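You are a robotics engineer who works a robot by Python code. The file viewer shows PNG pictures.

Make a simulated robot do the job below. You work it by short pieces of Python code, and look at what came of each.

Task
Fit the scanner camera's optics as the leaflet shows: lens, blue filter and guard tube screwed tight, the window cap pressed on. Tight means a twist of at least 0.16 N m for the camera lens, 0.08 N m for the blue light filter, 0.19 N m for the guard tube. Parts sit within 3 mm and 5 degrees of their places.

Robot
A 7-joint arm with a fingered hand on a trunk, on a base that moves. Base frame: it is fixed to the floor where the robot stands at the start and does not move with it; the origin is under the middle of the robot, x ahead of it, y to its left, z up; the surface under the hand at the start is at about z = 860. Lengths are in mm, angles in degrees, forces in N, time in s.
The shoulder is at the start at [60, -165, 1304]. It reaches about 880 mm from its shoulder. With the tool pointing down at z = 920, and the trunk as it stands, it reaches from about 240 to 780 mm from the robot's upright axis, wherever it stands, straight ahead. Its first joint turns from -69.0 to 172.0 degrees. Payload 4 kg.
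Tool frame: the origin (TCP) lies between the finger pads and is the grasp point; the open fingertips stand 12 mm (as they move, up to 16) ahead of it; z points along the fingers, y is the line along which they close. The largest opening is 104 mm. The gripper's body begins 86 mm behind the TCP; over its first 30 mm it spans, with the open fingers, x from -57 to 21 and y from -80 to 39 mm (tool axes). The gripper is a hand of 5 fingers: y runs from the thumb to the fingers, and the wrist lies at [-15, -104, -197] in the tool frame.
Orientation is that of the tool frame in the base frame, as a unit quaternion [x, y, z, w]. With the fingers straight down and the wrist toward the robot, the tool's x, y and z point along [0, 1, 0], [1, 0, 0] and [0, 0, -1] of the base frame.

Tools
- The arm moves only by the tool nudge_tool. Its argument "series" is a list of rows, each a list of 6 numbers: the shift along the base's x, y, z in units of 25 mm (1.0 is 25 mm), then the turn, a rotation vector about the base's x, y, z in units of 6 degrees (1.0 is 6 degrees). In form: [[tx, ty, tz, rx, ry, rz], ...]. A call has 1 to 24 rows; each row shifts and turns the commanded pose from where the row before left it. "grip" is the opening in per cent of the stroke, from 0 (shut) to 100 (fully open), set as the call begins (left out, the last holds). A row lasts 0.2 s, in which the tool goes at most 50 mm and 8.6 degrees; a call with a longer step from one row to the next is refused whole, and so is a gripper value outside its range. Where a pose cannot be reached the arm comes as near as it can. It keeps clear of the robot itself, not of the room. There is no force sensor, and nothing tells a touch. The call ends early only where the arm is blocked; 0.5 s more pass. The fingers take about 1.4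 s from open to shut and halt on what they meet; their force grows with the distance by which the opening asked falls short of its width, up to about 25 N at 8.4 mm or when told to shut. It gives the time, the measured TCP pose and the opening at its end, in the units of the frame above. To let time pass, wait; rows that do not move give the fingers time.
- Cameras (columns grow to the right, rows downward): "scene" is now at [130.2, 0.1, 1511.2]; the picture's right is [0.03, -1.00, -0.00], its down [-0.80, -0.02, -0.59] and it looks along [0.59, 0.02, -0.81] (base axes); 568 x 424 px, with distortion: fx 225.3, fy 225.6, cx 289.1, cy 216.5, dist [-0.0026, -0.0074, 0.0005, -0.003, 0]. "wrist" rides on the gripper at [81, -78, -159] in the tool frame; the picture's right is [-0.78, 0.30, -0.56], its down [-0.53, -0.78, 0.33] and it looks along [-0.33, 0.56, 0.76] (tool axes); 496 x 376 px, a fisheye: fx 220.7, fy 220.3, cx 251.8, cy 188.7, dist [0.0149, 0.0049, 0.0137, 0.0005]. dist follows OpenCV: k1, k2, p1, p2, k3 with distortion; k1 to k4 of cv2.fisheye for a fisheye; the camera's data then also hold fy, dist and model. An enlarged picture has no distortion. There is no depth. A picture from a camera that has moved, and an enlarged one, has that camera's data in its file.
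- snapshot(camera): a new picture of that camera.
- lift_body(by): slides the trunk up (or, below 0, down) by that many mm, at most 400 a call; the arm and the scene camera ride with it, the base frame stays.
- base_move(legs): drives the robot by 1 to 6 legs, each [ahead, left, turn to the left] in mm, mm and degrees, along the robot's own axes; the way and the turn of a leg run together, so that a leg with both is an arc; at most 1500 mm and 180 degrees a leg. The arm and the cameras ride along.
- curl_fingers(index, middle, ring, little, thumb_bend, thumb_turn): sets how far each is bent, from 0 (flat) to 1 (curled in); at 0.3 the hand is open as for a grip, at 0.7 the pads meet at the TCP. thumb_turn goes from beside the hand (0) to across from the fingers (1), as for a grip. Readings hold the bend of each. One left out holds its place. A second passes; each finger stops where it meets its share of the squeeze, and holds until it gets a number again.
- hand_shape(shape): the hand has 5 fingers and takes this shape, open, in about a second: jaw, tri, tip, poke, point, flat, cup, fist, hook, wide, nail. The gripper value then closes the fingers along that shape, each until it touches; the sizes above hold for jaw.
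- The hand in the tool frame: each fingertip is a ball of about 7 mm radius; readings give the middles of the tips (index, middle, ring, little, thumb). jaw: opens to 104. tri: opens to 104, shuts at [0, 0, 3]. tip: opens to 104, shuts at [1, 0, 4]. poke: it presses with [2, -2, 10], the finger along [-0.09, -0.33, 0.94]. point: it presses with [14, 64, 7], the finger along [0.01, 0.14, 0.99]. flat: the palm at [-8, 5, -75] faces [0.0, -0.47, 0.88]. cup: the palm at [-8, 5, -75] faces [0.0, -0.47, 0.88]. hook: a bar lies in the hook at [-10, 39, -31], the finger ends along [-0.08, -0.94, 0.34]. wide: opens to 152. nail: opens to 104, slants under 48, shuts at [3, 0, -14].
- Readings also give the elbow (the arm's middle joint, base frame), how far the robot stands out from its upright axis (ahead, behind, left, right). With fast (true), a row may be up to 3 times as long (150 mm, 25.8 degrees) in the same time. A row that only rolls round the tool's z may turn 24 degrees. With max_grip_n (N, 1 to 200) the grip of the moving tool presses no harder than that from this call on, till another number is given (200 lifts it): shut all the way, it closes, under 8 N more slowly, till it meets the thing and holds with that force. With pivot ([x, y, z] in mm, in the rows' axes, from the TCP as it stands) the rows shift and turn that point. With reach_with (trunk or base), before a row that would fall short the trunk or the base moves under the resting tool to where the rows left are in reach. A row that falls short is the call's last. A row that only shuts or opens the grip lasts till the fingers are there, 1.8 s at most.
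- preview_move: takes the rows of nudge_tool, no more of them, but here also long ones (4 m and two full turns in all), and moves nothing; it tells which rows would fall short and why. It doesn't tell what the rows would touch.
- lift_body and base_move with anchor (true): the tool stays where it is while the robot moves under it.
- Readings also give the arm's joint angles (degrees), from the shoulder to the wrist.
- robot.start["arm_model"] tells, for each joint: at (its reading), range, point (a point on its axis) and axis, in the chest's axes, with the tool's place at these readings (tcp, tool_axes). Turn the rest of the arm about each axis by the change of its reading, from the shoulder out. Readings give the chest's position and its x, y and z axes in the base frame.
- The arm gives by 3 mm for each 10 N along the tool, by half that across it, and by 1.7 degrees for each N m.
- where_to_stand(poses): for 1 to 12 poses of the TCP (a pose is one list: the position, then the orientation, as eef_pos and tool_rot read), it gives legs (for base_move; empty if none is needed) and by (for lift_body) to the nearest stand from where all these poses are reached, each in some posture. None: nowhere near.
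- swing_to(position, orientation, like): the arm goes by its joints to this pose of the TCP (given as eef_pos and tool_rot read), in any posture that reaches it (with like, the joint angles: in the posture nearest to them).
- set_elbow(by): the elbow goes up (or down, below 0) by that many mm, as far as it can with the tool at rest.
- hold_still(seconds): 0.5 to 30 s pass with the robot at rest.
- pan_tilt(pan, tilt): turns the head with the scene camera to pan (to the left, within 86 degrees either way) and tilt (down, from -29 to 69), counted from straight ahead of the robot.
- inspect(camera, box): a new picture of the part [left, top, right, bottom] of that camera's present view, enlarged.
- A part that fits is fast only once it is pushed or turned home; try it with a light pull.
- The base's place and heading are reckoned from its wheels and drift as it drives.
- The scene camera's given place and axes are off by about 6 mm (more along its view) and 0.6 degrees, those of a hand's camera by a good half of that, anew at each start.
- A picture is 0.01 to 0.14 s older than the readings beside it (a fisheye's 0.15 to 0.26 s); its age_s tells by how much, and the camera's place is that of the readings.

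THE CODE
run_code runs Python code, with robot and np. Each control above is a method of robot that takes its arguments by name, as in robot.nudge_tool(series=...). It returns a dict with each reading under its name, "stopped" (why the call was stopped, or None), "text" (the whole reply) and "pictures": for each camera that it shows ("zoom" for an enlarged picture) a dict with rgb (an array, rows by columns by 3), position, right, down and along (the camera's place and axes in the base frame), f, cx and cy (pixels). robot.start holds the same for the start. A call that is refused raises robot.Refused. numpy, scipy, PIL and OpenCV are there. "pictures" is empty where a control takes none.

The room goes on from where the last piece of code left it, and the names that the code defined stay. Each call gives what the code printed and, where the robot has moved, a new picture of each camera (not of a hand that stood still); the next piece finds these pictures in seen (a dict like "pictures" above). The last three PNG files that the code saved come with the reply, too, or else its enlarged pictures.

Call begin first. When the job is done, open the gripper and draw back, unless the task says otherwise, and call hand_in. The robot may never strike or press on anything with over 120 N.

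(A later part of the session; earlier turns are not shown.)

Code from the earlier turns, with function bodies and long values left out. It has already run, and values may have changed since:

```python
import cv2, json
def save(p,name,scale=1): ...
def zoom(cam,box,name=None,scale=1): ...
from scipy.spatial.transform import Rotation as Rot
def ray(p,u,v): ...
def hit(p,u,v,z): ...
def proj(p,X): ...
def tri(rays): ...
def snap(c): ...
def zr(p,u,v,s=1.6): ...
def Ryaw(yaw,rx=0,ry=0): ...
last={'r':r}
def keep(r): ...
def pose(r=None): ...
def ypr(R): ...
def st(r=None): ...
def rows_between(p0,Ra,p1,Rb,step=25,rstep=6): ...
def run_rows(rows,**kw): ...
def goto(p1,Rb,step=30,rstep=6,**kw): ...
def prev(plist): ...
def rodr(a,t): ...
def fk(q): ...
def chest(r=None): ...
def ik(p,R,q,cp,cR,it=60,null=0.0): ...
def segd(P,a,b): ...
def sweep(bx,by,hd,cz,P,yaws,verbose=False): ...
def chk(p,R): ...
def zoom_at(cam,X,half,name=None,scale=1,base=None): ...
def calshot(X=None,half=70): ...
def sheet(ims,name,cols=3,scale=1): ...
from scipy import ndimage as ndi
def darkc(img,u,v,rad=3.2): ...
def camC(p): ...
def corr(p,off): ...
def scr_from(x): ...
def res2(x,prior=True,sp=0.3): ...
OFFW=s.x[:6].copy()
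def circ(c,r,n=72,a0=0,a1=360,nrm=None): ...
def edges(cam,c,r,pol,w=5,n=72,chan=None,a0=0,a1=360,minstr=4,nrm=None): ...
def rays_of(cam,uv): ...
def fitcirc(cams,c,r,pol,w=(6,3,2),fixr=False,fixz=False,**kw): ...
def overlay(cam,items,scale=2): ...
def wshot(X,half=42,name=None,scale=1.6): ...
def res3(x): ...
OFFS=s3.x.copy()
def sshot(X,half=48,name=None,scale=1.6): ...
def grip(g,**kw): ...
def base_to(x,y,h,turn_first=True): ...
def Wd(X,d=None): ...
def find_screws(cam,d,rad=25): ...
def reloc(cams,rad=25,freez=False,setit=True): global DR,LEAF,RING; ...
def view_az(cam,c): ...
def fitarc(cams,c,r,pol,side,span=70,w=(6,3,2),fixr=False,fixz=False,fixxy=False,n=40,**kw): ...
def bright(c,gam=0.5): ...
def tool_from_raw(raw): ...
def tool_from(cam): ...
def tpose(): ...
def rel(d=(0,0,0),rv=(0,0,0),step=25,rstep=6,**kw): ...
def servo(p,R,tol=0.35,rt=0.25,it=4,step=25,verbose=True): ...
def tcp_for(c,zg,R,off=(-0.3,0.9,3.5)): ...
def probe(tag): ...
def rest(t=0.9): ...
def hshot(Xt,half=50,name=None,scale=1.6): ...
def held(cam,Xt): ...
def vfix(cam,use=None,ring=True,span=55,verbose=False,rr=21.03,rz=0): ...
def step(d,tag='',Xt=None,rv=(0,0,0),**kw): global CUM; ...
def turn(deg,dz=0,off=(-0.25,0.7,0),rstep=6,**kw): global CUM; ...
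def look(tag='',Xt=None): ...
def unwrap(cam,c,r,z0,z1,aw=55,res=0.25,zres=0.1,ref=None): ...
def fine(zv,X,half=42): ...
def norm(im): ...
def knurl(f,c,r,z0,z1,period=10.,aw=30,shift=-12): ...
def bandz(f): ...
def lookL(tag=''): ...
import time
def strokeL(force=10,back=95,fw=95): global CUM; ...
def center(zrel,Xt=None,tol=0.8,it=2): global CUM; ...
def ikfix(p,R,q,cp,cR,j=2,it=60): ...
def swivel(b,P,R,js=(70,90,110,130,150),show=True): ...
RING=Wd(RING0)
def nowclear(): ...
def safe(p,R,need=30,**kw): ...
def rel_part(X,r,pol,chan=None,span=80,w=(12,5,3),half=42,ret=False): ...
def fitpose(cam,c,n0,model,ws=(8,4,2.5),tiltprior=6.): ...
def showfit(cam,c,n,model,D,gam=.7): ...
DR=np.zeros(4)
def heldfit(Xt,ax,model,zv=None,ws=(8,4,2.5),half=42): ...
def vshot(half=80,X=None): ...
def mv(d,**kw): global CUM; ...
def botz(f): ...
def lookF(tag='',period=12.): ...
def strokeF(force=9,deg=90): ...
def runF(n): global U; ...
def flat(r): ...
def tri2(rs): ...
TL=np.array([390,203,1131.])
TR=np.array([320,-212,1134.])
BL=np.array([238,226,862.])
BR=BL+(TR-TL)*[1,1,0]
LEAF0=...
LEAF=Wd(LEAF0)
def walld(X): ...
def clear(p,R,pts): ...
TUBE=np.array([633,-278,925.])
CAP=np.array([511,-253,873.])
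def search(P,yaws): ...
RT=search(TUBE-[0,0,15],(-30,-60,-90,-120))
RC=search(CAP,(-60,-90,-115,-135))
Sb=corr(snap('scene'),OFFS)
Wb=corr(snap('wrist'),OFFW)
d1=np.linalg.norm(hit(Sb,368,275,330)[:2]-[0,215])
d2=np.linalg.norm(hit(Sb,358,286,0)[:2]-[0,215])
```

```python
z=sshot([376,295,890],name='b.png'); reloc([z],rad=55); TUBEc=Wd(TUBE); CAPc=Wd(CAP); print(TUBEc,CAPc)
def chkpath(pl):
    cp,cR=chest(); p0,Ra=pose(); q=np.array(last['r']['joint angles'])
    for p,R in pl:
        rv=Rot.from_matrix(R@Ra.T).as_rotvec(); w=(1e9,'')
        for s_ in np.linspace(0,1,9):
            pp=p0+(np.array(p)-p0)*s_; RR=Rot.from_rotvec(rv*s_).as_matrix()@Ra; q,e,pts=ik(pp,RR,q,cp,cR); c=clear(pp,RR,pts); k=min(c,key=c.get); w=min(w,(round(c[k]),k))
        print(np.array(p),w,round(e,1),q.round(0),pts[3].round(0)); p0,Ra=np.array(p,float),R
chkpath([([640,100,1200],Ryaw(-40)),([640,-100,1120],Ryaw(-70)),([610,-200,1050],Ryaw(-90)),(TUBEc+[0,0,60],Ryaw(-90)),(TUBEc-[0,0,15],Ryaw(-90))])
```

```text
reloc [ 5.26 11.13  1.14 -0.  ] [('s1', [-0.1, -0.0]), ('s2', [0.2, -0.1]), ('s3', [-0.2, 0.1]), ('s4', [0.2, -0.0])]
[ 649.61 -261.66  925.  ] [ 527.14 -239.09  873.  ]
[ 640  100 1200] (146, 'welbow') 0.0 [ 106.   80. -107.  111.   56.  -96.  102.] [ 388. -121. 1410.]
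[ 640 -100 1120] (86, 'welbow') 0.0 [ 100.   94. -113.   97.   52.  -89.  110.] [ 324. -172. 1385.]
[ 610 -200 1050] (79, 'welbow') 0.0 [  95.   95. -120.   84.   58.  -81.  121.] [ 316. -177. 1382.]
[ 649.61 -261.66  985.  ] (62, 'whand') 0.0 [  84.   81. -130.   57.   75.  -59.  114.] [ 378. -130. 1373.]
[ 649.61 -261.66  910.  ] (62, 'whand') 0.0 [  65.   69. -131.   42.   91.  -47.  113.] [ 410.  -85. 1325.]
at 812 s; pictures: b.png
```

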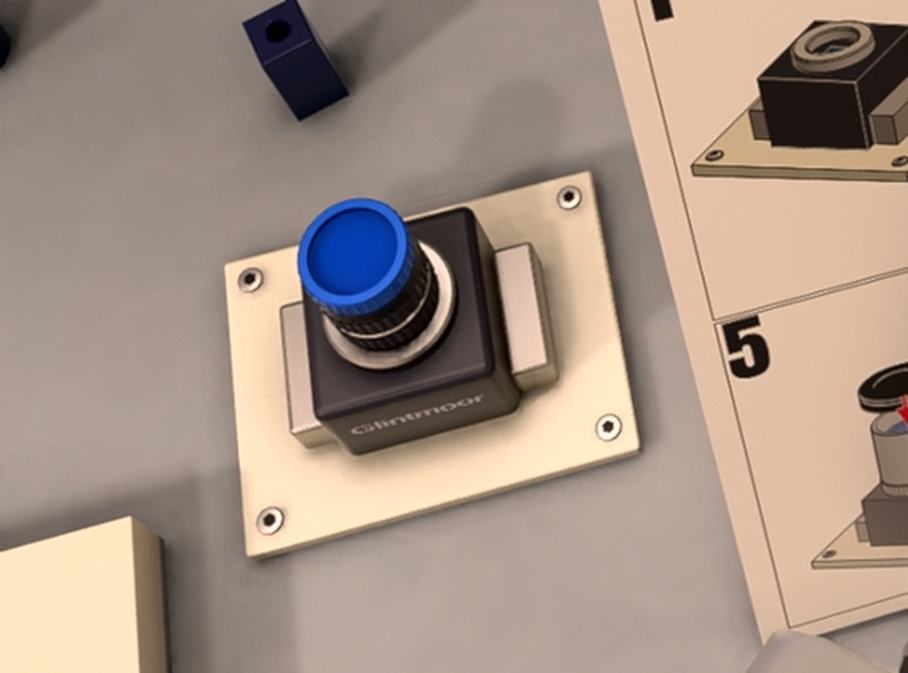

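```python
safe([640,100,1200],Ryaw(-40),need=50); safe([640,-100,1120],Ryaw(-70),need=50); safe([600,-190,1050],Ryaw(-90),need=50); rest()
TV=[wshot(TUBEc-[0,0,25],48)]
safe([560,-215,1030],Ryaw(-75),need=40); rest(); TV.append(wshot(TUBEc-[0,0,25],48))
safe([635,-215,1010],Ryaw(-100),need=40); rest(); TV.append(wshot(TUBEc-[0,0,25],48))
sheet([bright(v,.7)['rgb'] for v in TV],'a.png',3,1.1)
```

```text
t 814.9 pos [ 642.3   99.1 1200.9] yaw,leanx,leany [-39.84   0.     0.  ] w 52.6 stopped None J [100.9, 79.6, -102.1, 111.0, 55.0, -96.3, 101.7] elbow [385.6, -119.4, 1410.9]
   clear ('welbow', 144)
t 817.1 pos [ 637.3 -100.1 1116.4] yaw,leanx,leany [-69.85   0.11   0.02] w 52.6 stopped None J [91.2, 94.0, -104.3, 98.1, 52.4, -89.2, 110.8] elbow [319.5, -169.2, 1388.6]
   clear ('welbow', 82)
t 818.3 pos [ 599.6 -189.3 1049. ] yaw,leanx,leany [-90.    -0.23  -0.  ] w 52.6 stopped None J [84.1, 95.8, -110.1, 87.9, 57.7, -82.6, 123.8] elbow [309.8, -176.7, 1389.6]
   clear ('welbow', 74)
t 820.3 pos [ 558.2 -215.7 1031.3] yaw,leanx,leany [-75.3   -0.08  -0.24] w 52.6 stopped None J [79.8, 105.8, -111.2, 97.1, 49.3, -70.6, 116.1] elbow [255.6, -202.5, 1397.3]
   clear ('welbow', 41)
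t 822.8 pos [ 638.  -214.5 1012.2] yaw,leanx,leany [-100.1     0.02    0.23] w 52.6 stopped None J [78.4, 84.3, -112.9, 67.3, 68.3, -76.2, 125.8] elbow [365.5, -140.7, 1378.1]
   clear ('wcam', 89)
at 824 s; pictures: scene, wrist, a.png
```

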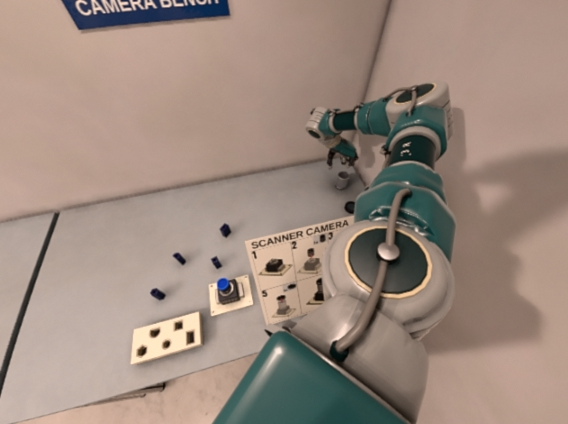

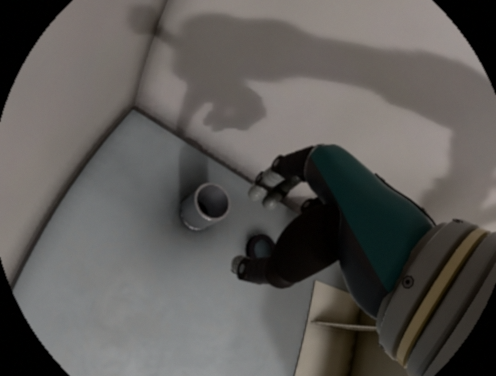

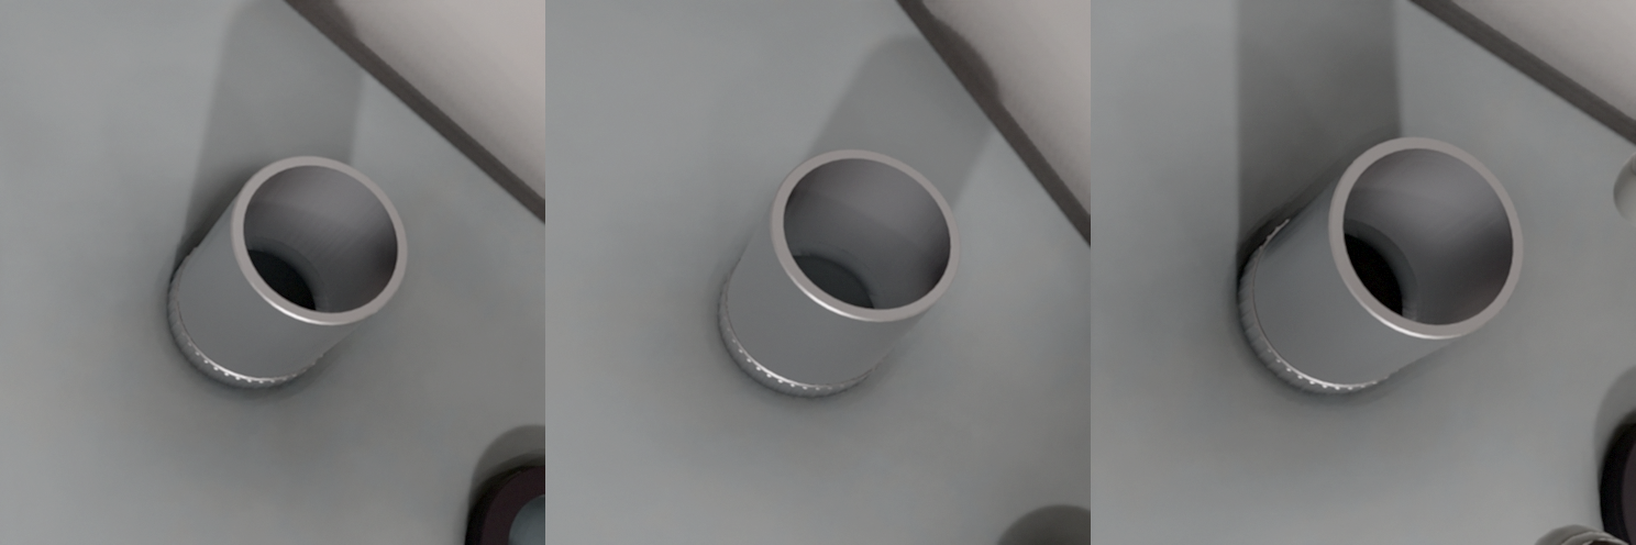

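```python
c0,e=tri([zr(TV[0],320,237,1.1),zr(TV[1],867-545,234,1.1),zr(TV[2],1428-1091,236,1.1)]); print(c0,e)
ti=fitcirc(TV,c0,21,+1,w=(10,5,3)); print('inner',ti)
zs=sshot(c0-[0,0,30],name='b.png')
x=ti[0]
for v in TV: print(fitcirc([v],x[:3],x[3],+1,w=(5,3),fixr=True), fitarc([v],x[:3]-[0,0,.5],24,0,'far',span=70,w=(5,3),fixz=True))
sheet([overlay(bright(v,.7),[circ(x[:3],x[3]),circ(x[:3],24),circ([x[0],x[1],862],25,36)])[150:800,250:900] for v in TV],'a.png',3,0.85)
```

```text
[ 651.31 -258.69  932.59] [0.562185869270131, 0.25796306699145144, 0.37328013474524896]
inner (array([ 650.78, -258.77,  933.94,   21.07]), 0.13204214885549526, 216)
(array([ 651.14, -258.42,  933.5 ,   21.07]), 0.005422932961039351, 72) (array([ 651.12, -258.19,  933.44,   23.96]), 0.01, 40)
(array([ 650.73, -258.68,  934.13,   21.07]), 0.005713178213753167, 72) (array([ 650.73, -259.07,  933.44,   23.71]), 0.01, 30)
(array([ 650.57, -259.09,  933.72,   21.07]), 0.00446030061667102, 72) (array([ 650.59, -259.25,  933.44,   23.81]), 0.05, 38)
at 824 s; pictures: b.png, a.png
```

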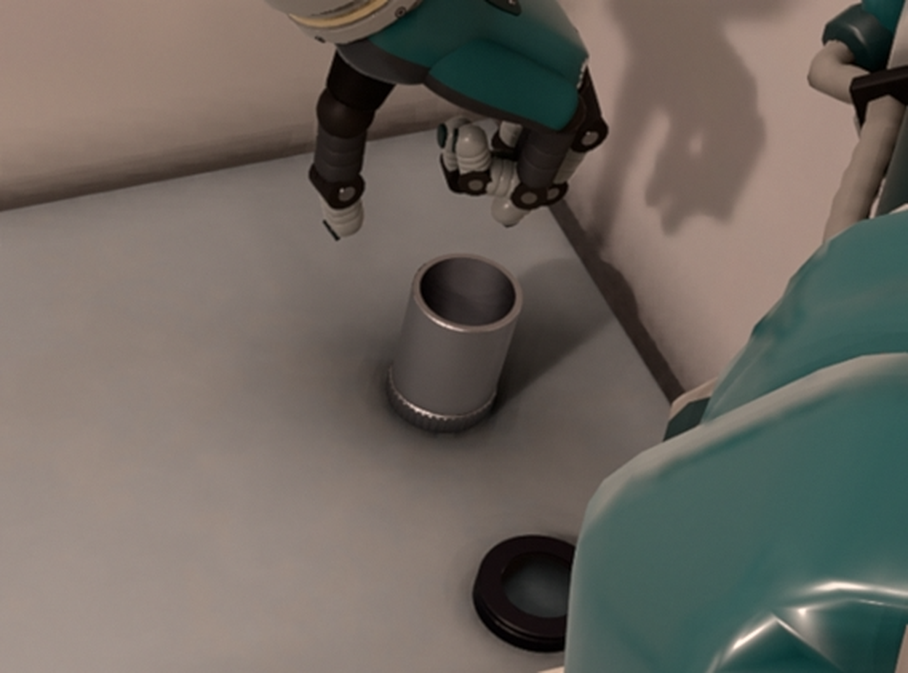

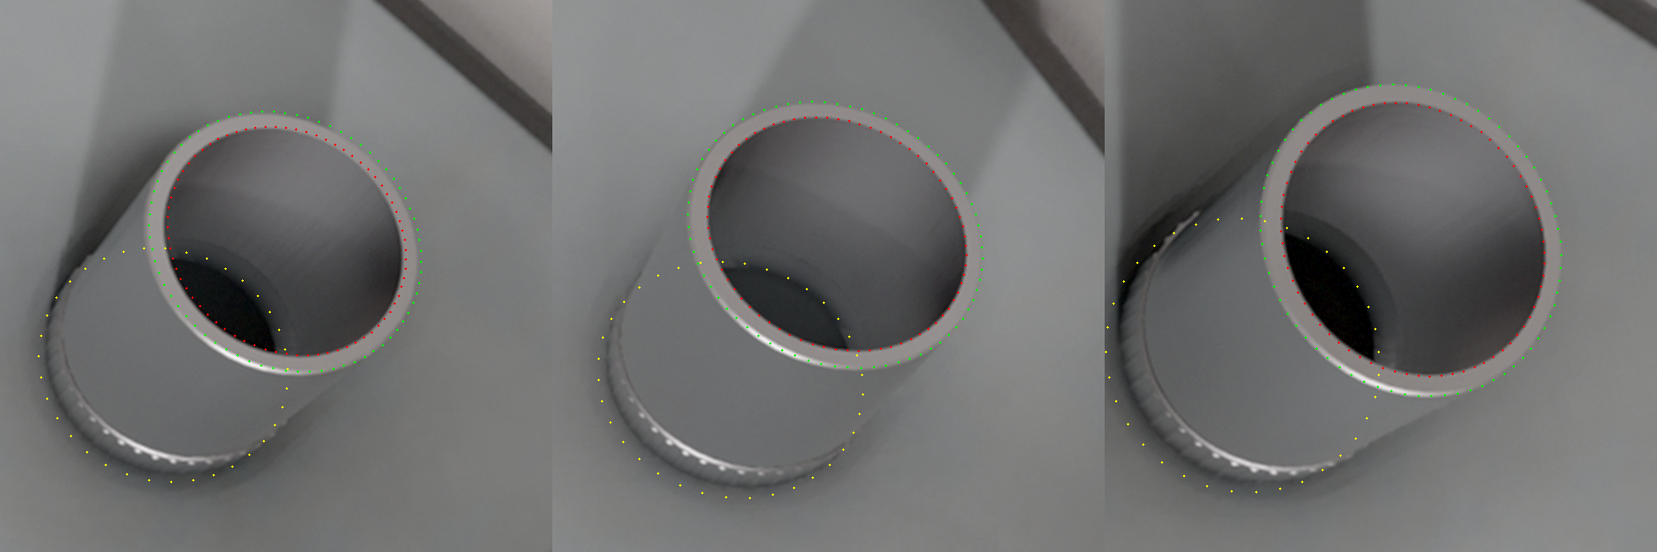

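```python
TUBEc=ti[0][:3].copy(); RTI=21.07
def rel_tube(X,w=(10,5,3),half=48):
    v=wshot(X,half); f=fitcirc([v],X,RTI,+1,w=w,fixr=True); p,R=tool_from(v); t=R.T@(f[0][:3]-p)
    print('   tube top in tool',t,'fit',f[0][:3],f[1:],ypr(R)); return t,R,v,f[0][:3]
grip(70); Rg=Ryaw(-92); want=np.array([-0.4,0.6,-18.5])
safe(TUBEc+[0,0,35],Rg,need=40,step=20); rest(); t,R,v,c=rel_tube(TUBEc)
rel(R@(t-want-[0,0,18]),step=10); rest(); t,R,v,c=rel_tube(TUBEc)
rel(R@(t-want),step=6); rest(); t,R,v,c=rel_tube(TUBEc)
for i in range(2):
    if np.linalg.norm((t-want)[:2])>0.9: rel(R@(t-want)*0.7); rest(); t,R,v,c=rel_tube(TUBEc)
st(); print(nowclear()); Tref=v; Tref_c=c
save(overlay(bright(v,.7),[circ(c,RTI)]),'a.png'); sshot(TUBEc-[0,0,30],name='b.png');
```

```text
t 826.2 pos [ 651.  -260.9  969.5] yaw,leanx,leany [-92.06  -0.    -0.23] w 73.7 stopped None J [75.4, 79.5, -123.0, 54.6, 75.2, -59.5, 115.8] elbow [382.8, -122.8, 1362.3]
   clear ('whand', 65)
   tube top in tool [ 0.46 -2.91 35.69] fit [ 652.06 -259.    933.2 ] (0.002959539819144652, 71) [-91.96  -0.01  -0.18]
   tube top in tool [ 1.35  2.26 -0.03] fit [ 651.6  -258.79  931.63] (0.013563910071269447, 56) [-92.05  -0.    -0.19]
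   tube top in tool [  4.87  -6.21 -25.56] fit [ 657.98 -254.3   941.57] (0.14397131193547708, 46) [-91.98   0.03  -0.26]
   tube top in tool [ -3.28   4.44 -13.88] fit [ 651.67 -258.4   933.31] (0.006781033864157848, 36) [-92.02  -0.03  -0.31]
   tube top in tool [ -1.85   1.77 -16.21] fit [ 652.19 -259.55  933.09] (0.0027389968395254982, 34) [-92.04  -0.05  -0.12]
t 834.7 pos [ 654.3 -257.5  916.8] yaw,leanx,leany [-92.18  -0.    -0.23] w 73.7 stopped None J [63.2, 71.0, -122.1, 44.0, 84.0, -52.4, 115.2] elbow [400.4, -89.1, 1322.6]
('whand', 69)
at 835 s; pictures: scene, wrist, a.png, b.png
```

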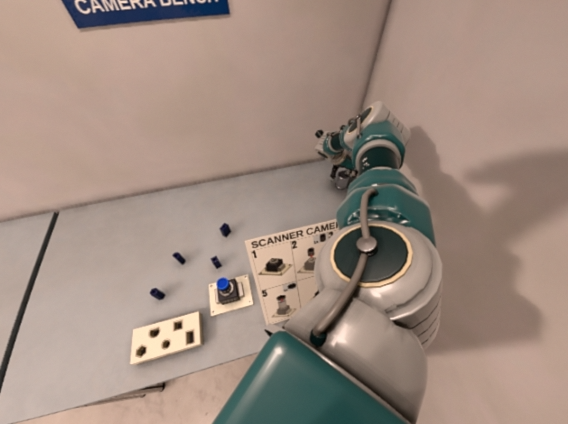

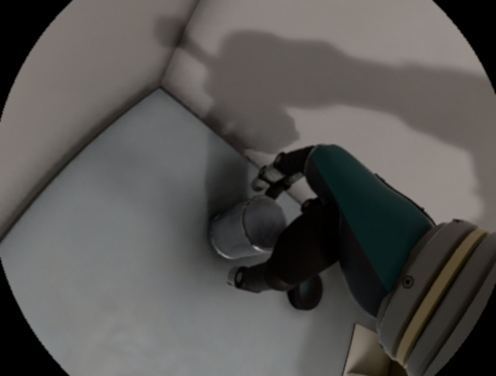

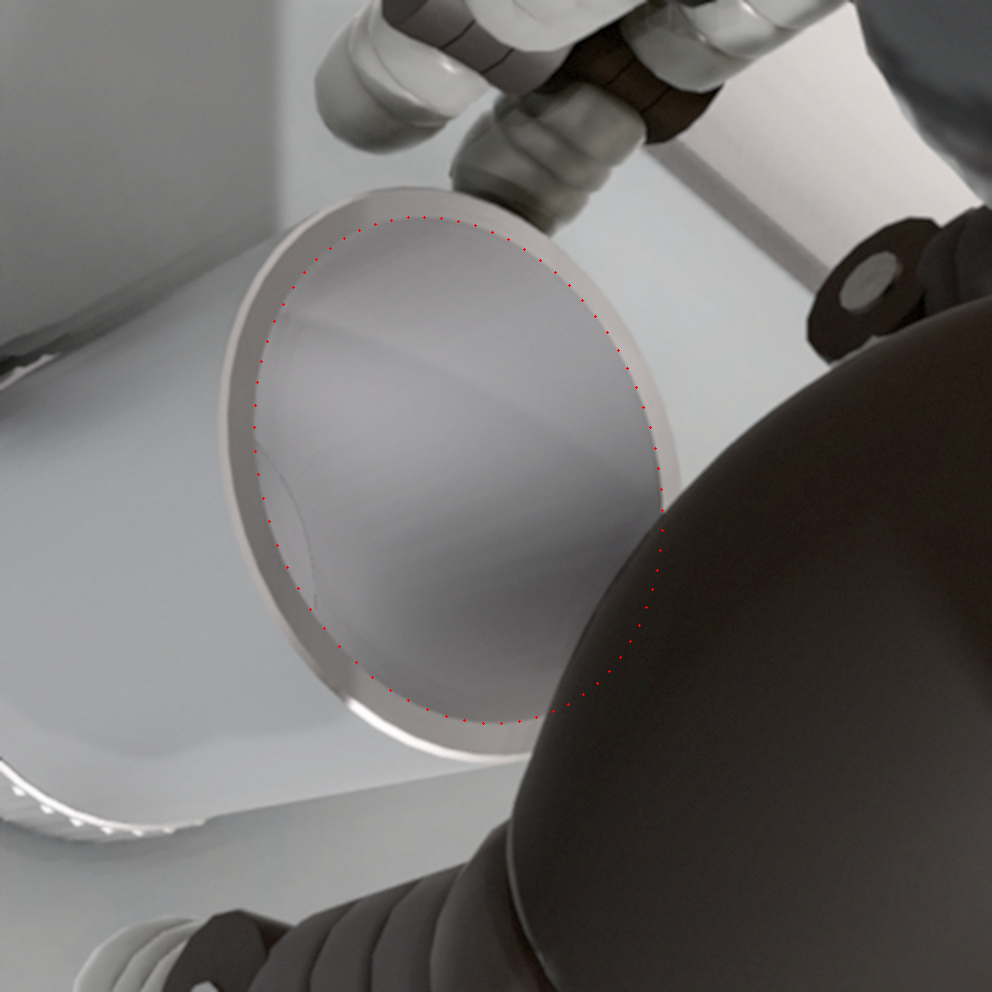

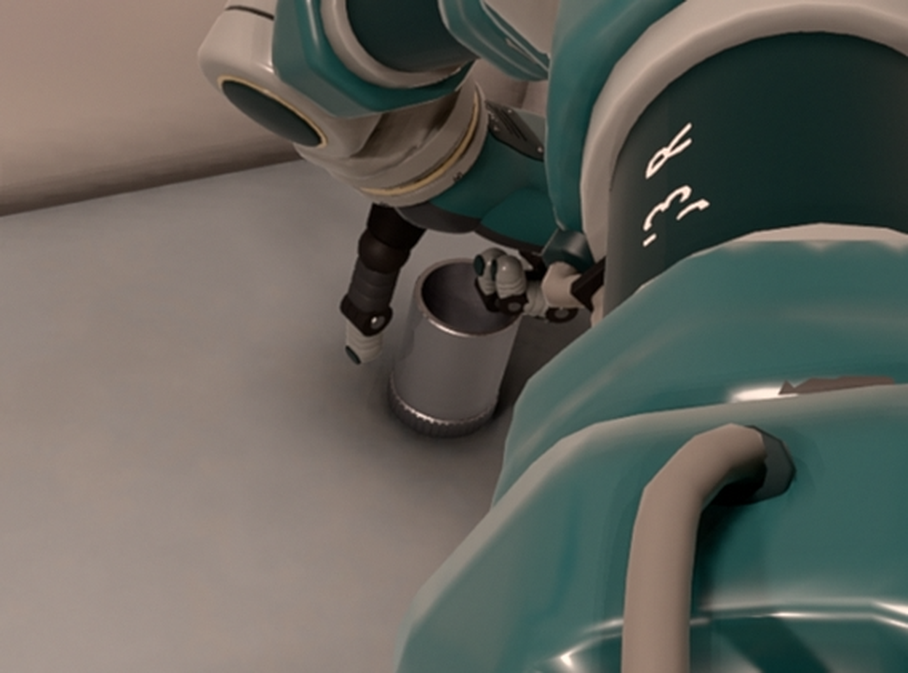

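```python
def rel_tube(X,half=60):
    v=wshot(X-[0,0,25],half); TM0=[(RTI,0,0,None,[(-150,60),(170,210)])]
    c,n,res,D=fitpose(v,X,np.array([0,0,1.]),TM0,ws=(4,3,2),tiltprior=0.05); p,R=tool_from(v); t=R.T@(c-p)
    print('   tube top in tool',t,'fit',c,round(res,3),ypr(R)); return t,R,v,c
TUBEc=np.array([651.6,-258.9,933.3]); want=np.array([-0.4,0.6,-16.5])
rel(R@(t-want)*0.8); rest(); t,R,v,c=rel_tube(TUBEc); Tref=v; Tref_c=c
if np.linalg.norm((t-want)[:2])<2:
    grip(55); r=grip(0,max_grip_n=5); print(r['gripper_width'],r['fingertips']); r=grip(0,max_grip_n=16); rest(); print(r['gripper_width'],r['fingertips'])
    t,R,v0,c_0=rel_tube(c)
    rel([0,0,12],step=4); rel([0,0,25],step=10); rest(); p,R=tpose(); t1,R,v1,c_1=rel_tube(p+R@t)
    sheet([overlay(bright(a,.7),[circ(b,RTI),circ(b-[0,0,58],24.5,36)]) for a,b in ((Tref,Tref_c),(v0,c_0),(v1,c_1))],'a.png',3,0.62)
```

```text
tube top in tool [ -0.19   1.27 -16.93] fit [ 652.42 -258.83  932.28] 0.004 [-92.01   0.06  -0.23]
43.6 [[9.1, 28.4, 3.9], [-9.6, 28.2, 3.6], [-25.3, -7.2, -57.3], [-36.4, -8.0, -63.8], [0.1, -30.6, 2.7]]
40.6 [[9.0, 27.1, 3.7], [-8.7, 26.7, 3.8], [-24.9, -6.9, -62.9], [-35.3, -6.9, -68.1], [1.0, -30.0, 2.6]]
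   tube top in tool [  3.23  -3.36 -23.08] fit [ 655.99 -254.27  938.29] 0.082 [-92.01   0.07  -0.21]
   tube top in tool [  6.53  -6.98 -28.77] fit [ 660.15 -251.59  980.55] 0.111 [-92.12   0.05  -0.26]
at 843 s; pictures: scene, wrist, a.png
```

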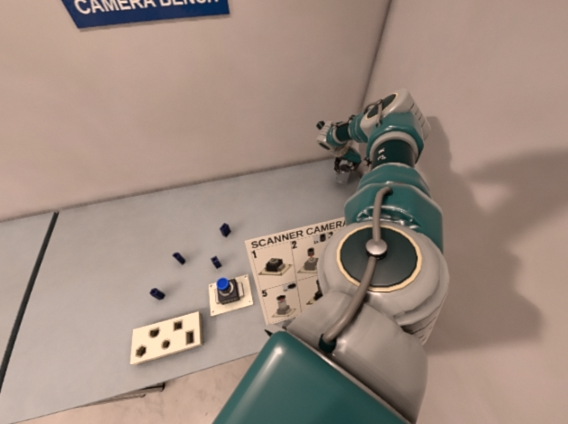

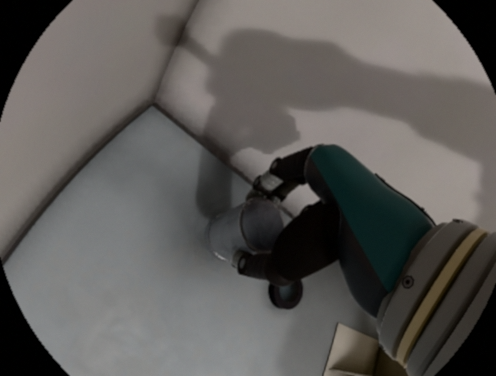

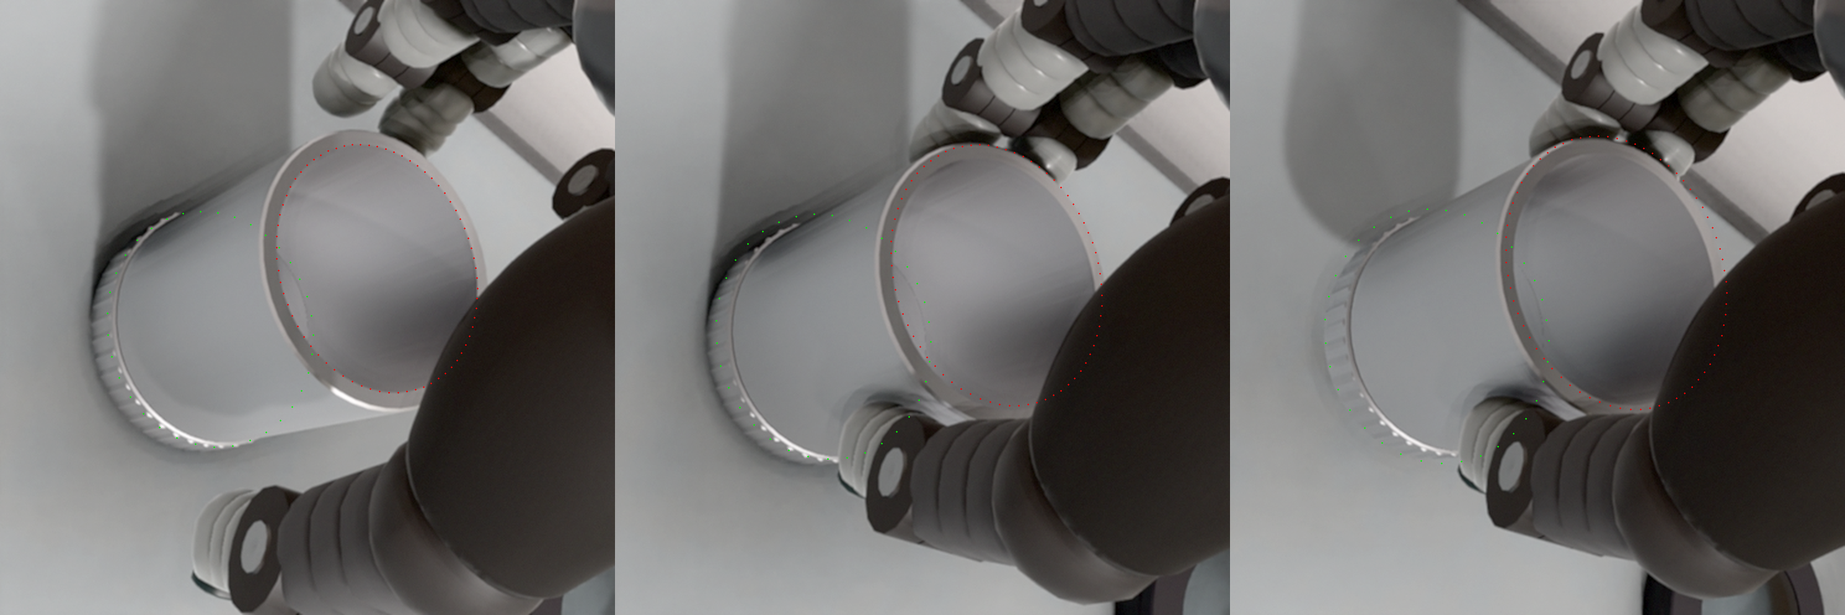

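```python
from scipy.optimize import minimize
def gradimg(cam,sig):
    g=cv2.GaussianBlur(np.log(cam['rgb'].astype(np.float32).mean(2)+15),(0,0),sig); return cv2.Sobel(g,cv2.CV_32F,1,0),cv2.Sobel(g,cv2.CV_32F,0,1)
def escore(cam,G,c,n,r,arcs,az,cap=0.25):
    P=np.vstack([circ(c,r,max(4,int((a1-a0)/3)),az+a0,az+a1,n) for a0,a1 in arcs]); P2=np.vstack([circ(c,r,max(4,int((a1-a0)/3)),az+a0+.5,az+a1+.5,n) for a0,a1 in arcs])
    uv=proj(cam,P); t=proj(cam,P2)-uv; t/=np.linalg.norm(t,axis=1)[:,None]
    gx=ndi.map_coordinates(G[0],uv.T[::-1],order=1); gy=ndi.map_coordinates(G[1],uv.T[::-1],order=1)
    return np.tanh(np.abs(gx*t[:,1]-gy*t[:,0])/cap).mean()
Gr=gradimg(Tref,0.8); az=view_az(Tref,Tref_c); up=np.array([0,0,1.])
for r_,arc in ((24.0,[(-70,25)]),(25.0,[(-70,25)])):
    zz=np.arange(-72,-48,0.25); sc=[escore(Tref,Gr,Tref_c+[0,0,z_],up,r_,arc,az) for z_ in zz]
    from scipy.signal import find_peaks
    print(r_,[(zz[i],round(float(sc[i]),2)) for i in find_peaks(sc,height=0.3)[0]])
for dz in (0,-0.5,-1):
    rr=np.arange(20,26,0.1); sc=[escore(Tref,Gr,Tref_c+[0,0,dz],up,r_,[(-160,-90)],az) for r_ in rr]; print(dz,[(round(rr[i],1),round(float(sc[i]),2)) for i in find_peaks(sc,height=0.3)[0]])
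save(overlay(bright(Tref,.7),[circ(Tref_c,RTI,24,az,az+90),circ(Tref_c-[0,0,56],24,36)]),'a.png')
```

```text
24.0 [(np.float64(-71.25), 0.79), (np.float64(-69.75), 0.93), (np.float64(-69.0), 0.97), (np.float64(-65.75), 0.99), (np.float64(-58.25), 0.62), (np.float64(-57.5), 0.68), (np.float64(-57.0), 0.68), (np.float64(-55.5), 0.95), (np.float64(-54.0), 0.87)]
25.0 [(np.float64(-71.0), 0.71), (np.float64(-66.75), 0.91), (np.float64(-65.75), 0.9), (np.float64(-63.25), 0.97), (np.float64(-55.5), 0.72), (np.float64(-54.75), 0.81), (np.float64(-53.0), 0.94), (np.float64(-51.75), 0.86)]
0 [(np.float64(21.1), 0.85), (np.float64(23.7), 0.91), (np.float64(24.6), 0.37), (np.float64(25.6), 0.44)]
-0.5 [(np.float64(21.3), 0.81), (np.float64(24.0), 0.94), (np.float64(25.1), 0.39), (np.float64(25.8), 0.45)]
-1 [(np.float64(21.6), 0.73), (np.float64(24.3), 0.91), (np.float64(25.5), 0.4)]
at 843 s; pictures: a.png
```

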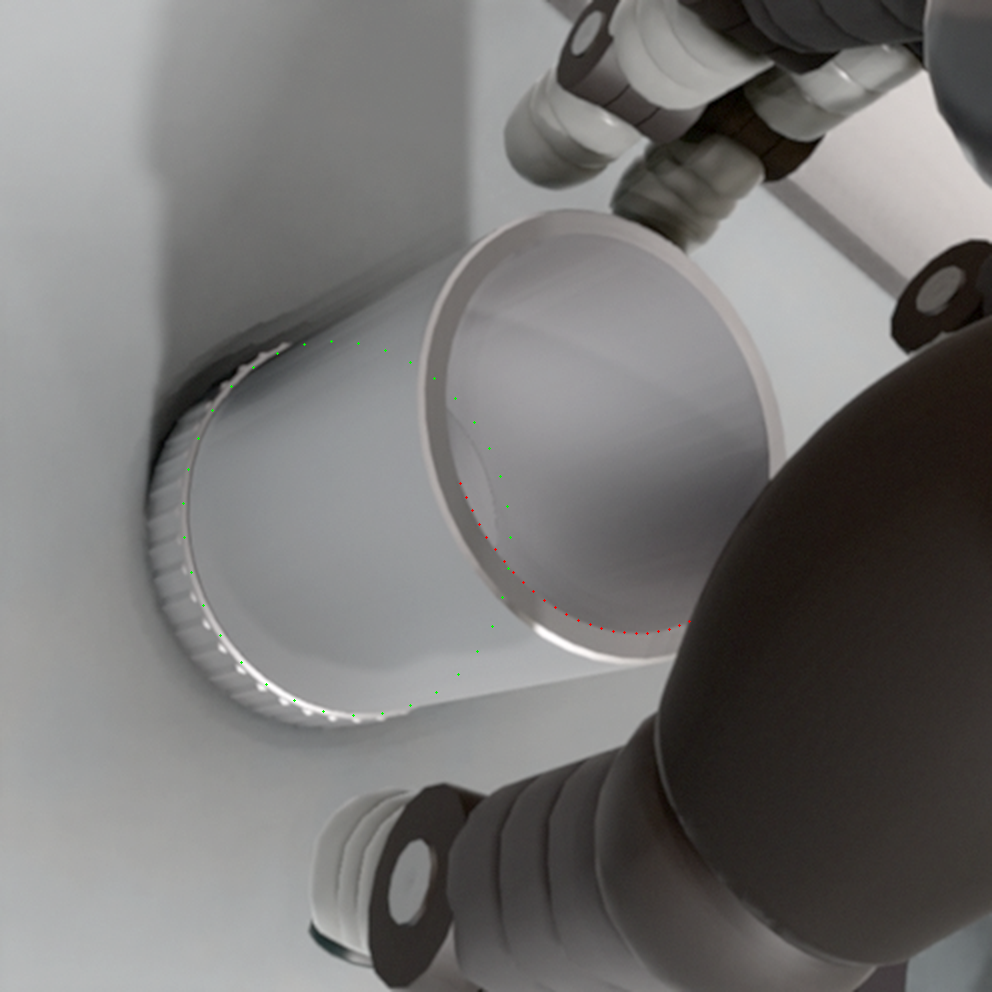

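```python
TM=[(21.07,0,[(-170,25),(165,190)],2.),(24.0,-0.5,[(-175,-95)],1.),(24.0,-55.5,[(-75,25)],1.),(24.0,-54.0,[(-75,25)],0.5)]
def fitscore(cam,c,n0,model,rng=2.5,tp=3.):
    az=view_az(cam,c); x0=np.r_[c,np.degrees(n0[0]/n0[2]),np.degrees(n0[1]/n0[2])]
    N=lambda x:(lambda v:v/np.linalg.norm(v))(np.array([np.radians(x[3]),np.radians(x[4]),1]))
    C=camC(cam); G2=gradimg(cam,1.8); G1=gradimg(cam,0.8)
    def S_(x,G,cap): 
        n=N(x); return -sum(w*escore(cam,G,x[:3]+dz*n,n,r,arcs,az,cap) for r,dz,arcs,w in model)+0.02*np.sum(((x[3:]-x0[3:])/tp)**2)+0.01*np.sum(((x[:3]-x0[:3])/3)**2)
    cand=[]
    for a in np.arange(-rng,rng+.1,0.6):
        for b in np.arange(-rng,rng+.1,0.6):
            x=x0.copy(); x[:3]+=a*C[:,0]+b*C[:,1]; cand.append((S_(x,G2,.15),x))
    cand.sort(key=lambda t:t[0]); best=None
    for _,x in cand[:3]:
        for G,cap,h in ((G2,.15,.6),(G1,.5,.25)):
            s=minimize(S_,x,args=(G,cap),method='Nelder-Mead',options=dict(initial_simplex=np.vstack([x,x+np.eye(5)*h]),xatol=.02,fatol=1e-3,maxfev=350)); x=s.x
        if best is None or s.fun<best.fun: best=s
    return best.x[:3],N(best.x),-best.fun
def showT(cam,c,n,gam=.7): return overlay(bright(cam,gam),[circ(c+dz*n,r,48,nrm=n) for r,dz,*_ in TM[:3]])
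ims=[]; t0=time.time()
for vv in (Tref,v0,v1):
    p,R=tool_from(vv); c,n,sc=fitscore(vv,p+R@[-.3,.7,-17],up,TM); print(R.T@(c-p),np.degrees(R.T@n)[:2],round(sc,2)); ims.append(showT(vv,c,n)[150:800,120:820])
sheet(ims,'a.png',3,0.85); print(time.time()-t0)
```

```text
[ -0.12   1.08 -17.12] [ 0.11 -0.1 ] 3.39
[  2.7   -0.4  -17.85] [-1.65 -0.65] 2.9
[ -0.47  -1.63 -16.84] [-0.29 -0.18] 3.23
4.269303798675537
at 843 s; pictures: a.png
```

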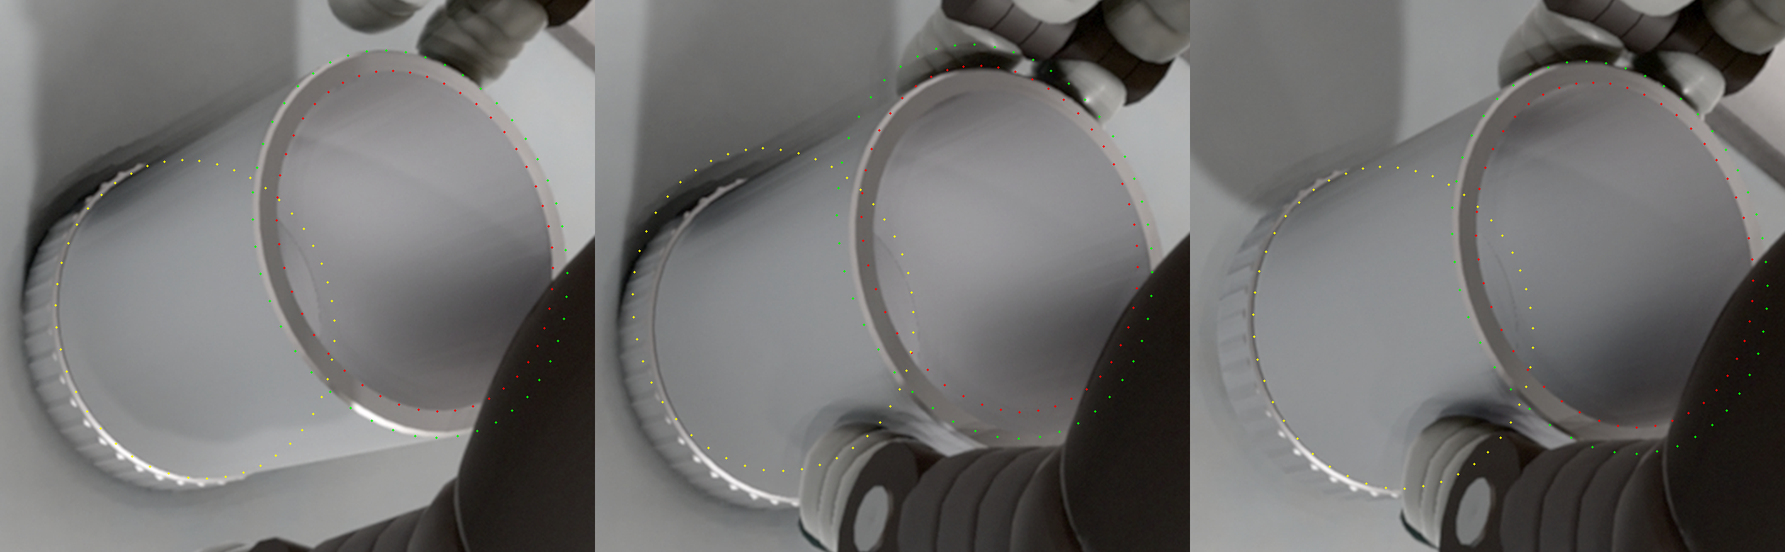

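```python
p,R=tool_from(v1); Ttop_t=R.T@(c-p); Tax_t=R.T@n
safe([640,-220,1030],Ryaw(-90),need=45,step=20); safe([640,-90,1140],Ryaw(-70),need=45); safe([640,110,1230],Ryaw(-40),need=45); safe([610,400,1300],Ryaw(5),need=45)
base_to(-62,640,-7,turn_first=False); keep(robot.lift_body(by=-50)); keep(robot.pan_tilt(pan=-32,tilt=55)); rest(); st()
DR=np.zeros(4); z=sshot([376,295,890],name='b.png'); reloc([z],rad=40); print(RING)
safe([480,450,1370],Ryaw(15)); keep(robot.pan_tilt(pan=-12,tilt=25)); rest()
p,R=tpose(); z=sshot(p+R@[0,0,20],48); top=p+R@Ttop_t; ax=R@Tax_t
save(overlay(bright(z,0.8),[circ(top,24,nrm=ax),circ(top-63.3*ax,25,nrm=ax),circ(top-71*ax,20,nrm=ax)]),'a.png')
```

```text
t 844.5 pos [ 636.8 -217.6 1033.2] yaw,leanx,leany [-89.66   0.23   0.  ] w 40.3 stopped None J [82.7, 90.1, -112.3, 74.4, 61.1, -75.2, 118.3] elbow [337.6, -161.4, 1383.1]
   clear ('welbow', 96)
t 847.0 pos [ 641.8  -88.4 1136.5] yaw,leanx,leany [-69.96  -0.25   0.07] w 40.3 stopped None J [89.4, 93.0, -98.9, 98.4, 53.5, -92.9, 109.7] elbow [327.2, -170.0, 1388.8]
   clear ('welbow', 86)
t 849.1 pos [ 639.2  108.2 1230.6] yaw,leanx,leany [-39.95   0.     0.  ] w 40.3 stopped None J [94.3, 78.6, -89.9, 111.4, 55.7, -101.9, 99.8] elbow [393.1, -113.1, 1408.5]
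   clear ('welbow', 150)
t 852.4 pos [ 612.2  399.7 1299.9] yaw,leanx,leany [5.11 0.   0.  ] w 39.9 stopped None J [99.6, 44.6, -85.6, 99.8, 61.7, -93.8, 78.7] elbow [474.9, 64.8, 1442.3]
   clear ('upper', 224)
[-60.5, 645.9, -5.5] None
t 860.4 pos [ 525.7  414.3 1249.7] yaw,leanx,leany [-32.51   0.     0.  ] w 40.0 stopped None J [99.5, 44.5, -85.5, 99.8, 61.7, -93.8, 78.7] elbow [211.4, 231.5, 1391.7]
reloc [-0.58  3.82  0.39  0.  ] [('s1', [-0.0, 0.1]), ('s2', [0.0, 0.2]), ('s3', [-0.0, -0.1]), ('s4', [0.0, -0.1])]
[376.02 298.92 928.5 ]
t 862.9 pos [ 479.7  448.2 1368.1] yaw,leanx,leany [14.95 -0.18  0.14] w 39.8 stopped None J [106.2, 49.8, -73.0, 99.0, 86.5, -85.2, 30.3] elbow [178.5, 212.0, 1419.2]
   clear ('upper', 282)
at 865 s; pictures: scene, wrist, b.png, a.png
```

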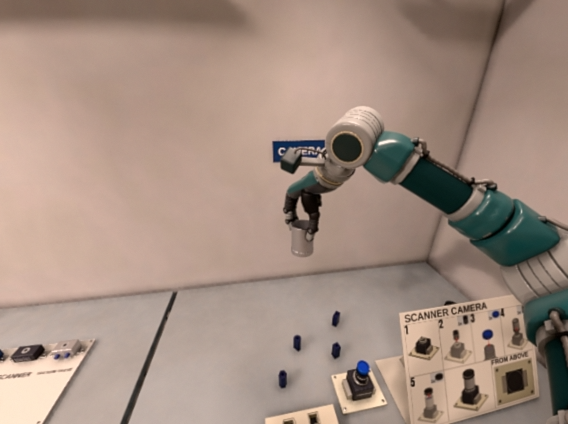

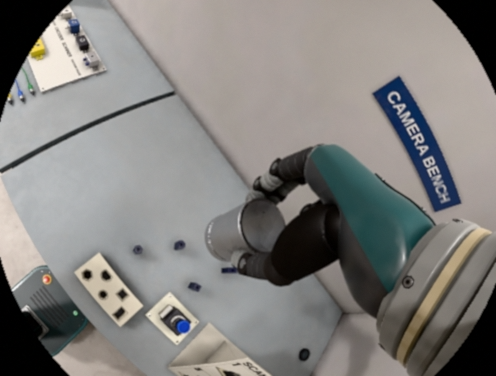

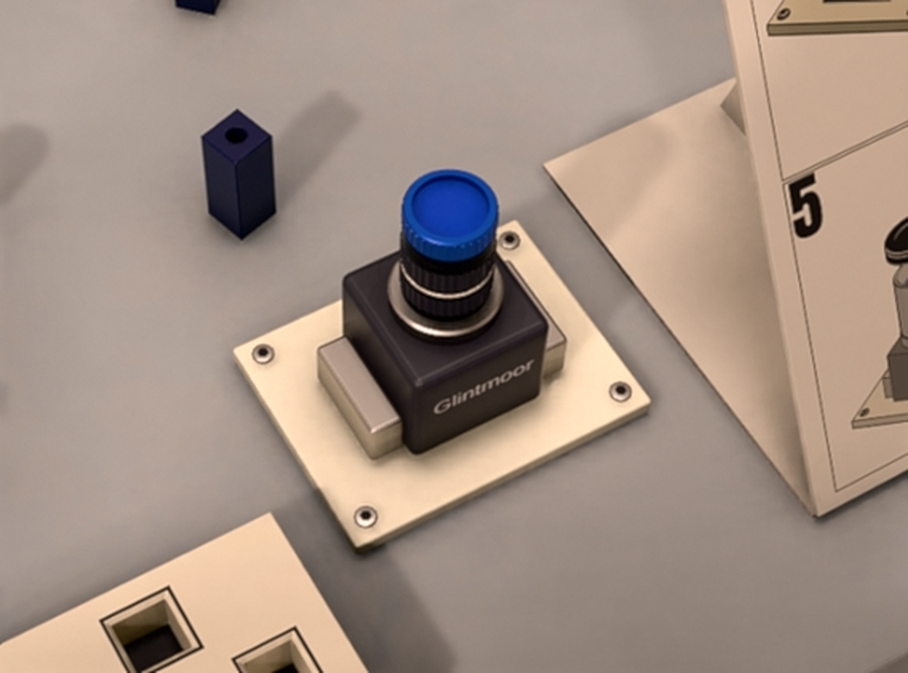

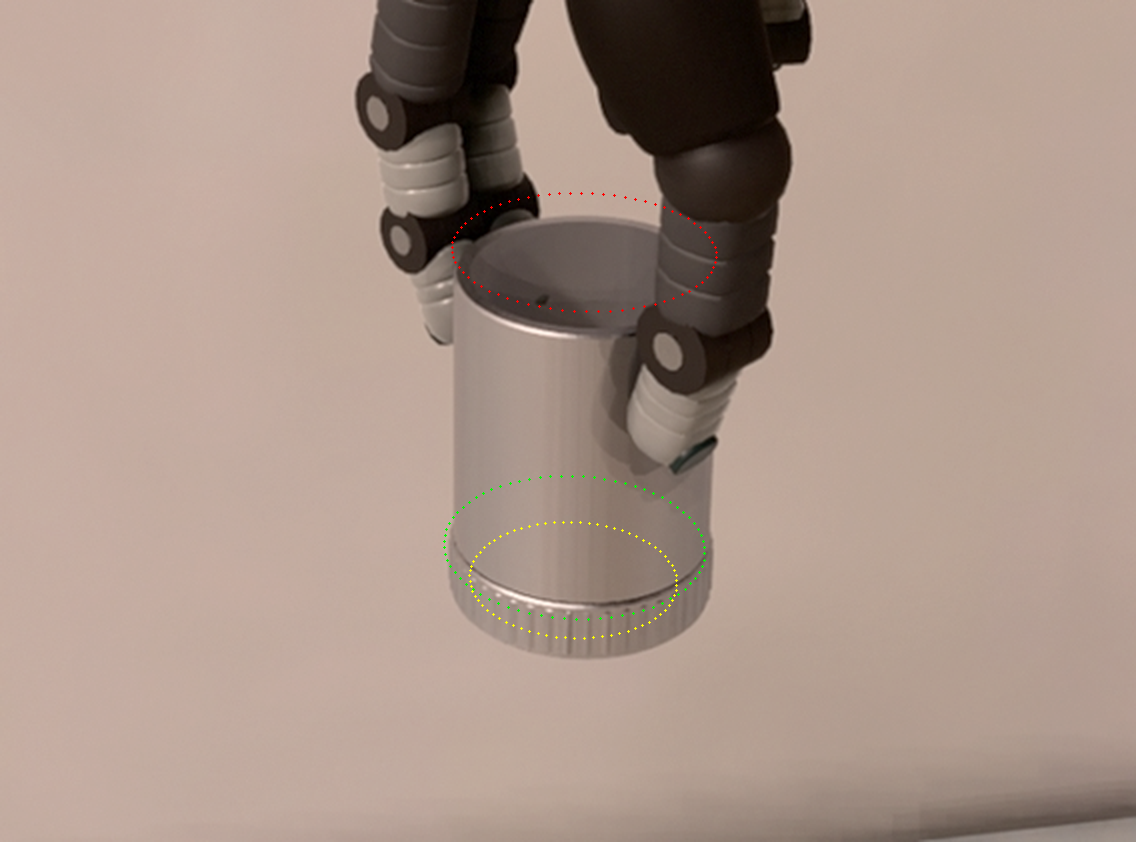

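```python
print(chk([480,450,1560],Ryaw(25)))
safe([480,450,1560],Ryaw(25)); keep(robot.pan_tilt(pan=-12,tilt=5)); rest()
def heldT(zv=None,rng=2.5,Xt=None,ax=None):
    Xt=Ttop_t if Xt is None else Xt; ax=Tax_t if ax is None else ax
    if zv is None: p,R=tpose(); vv=wshot(p+R@(Xt+[0,0,25]),60)
    else: p,R=tool_from(zv); vv=fine(zv,p+R@(Xt+[0,0,25]),60)
    p,R=tool_from(vv); c,n,sc=fitscore(vv,p+R@Xt,R@ax,TM,rng=rng); return R.T@(c-p),R.T@n,c,n,sc,showT(vv,c,n),vv
o=heldT(); print(o[0],np.degrees(o[1])[:2],o[4]); save(o[5],'b.png')
p,R=tpose(); z=sshot(p+R@[0,0,20],48); top=o[2]; ax=o[3]
save(overlay(bright(z,0.8),[circ(top,24,nrm=ax),circ(top-66.7*ax,25,nrm=ax)]),'a.png')
```

```text
(np.float64(281.82946535131896), np.float64(0.005401639230637323), array([ 124.,   33.,  -68.,   62.,   96., -101.,    7.]))
t 867.0 pos [ 479.8  451.7 1562.4] yaw,leanx,leany [25.07  0.22  0.13] w 39.8 stopped None J [124.4, 32.7, -68.4, 62.9, 96.2, -100.7, 7.6] elbow [205.9, 289.0, 1521.7]
   clear ('upper', 366)
[ -0.1   -2.36 -17.45] [-0.62 -0.45] 3.647496030740134
at 869 s; pictures: scene, wrist, b.png, a.png
```

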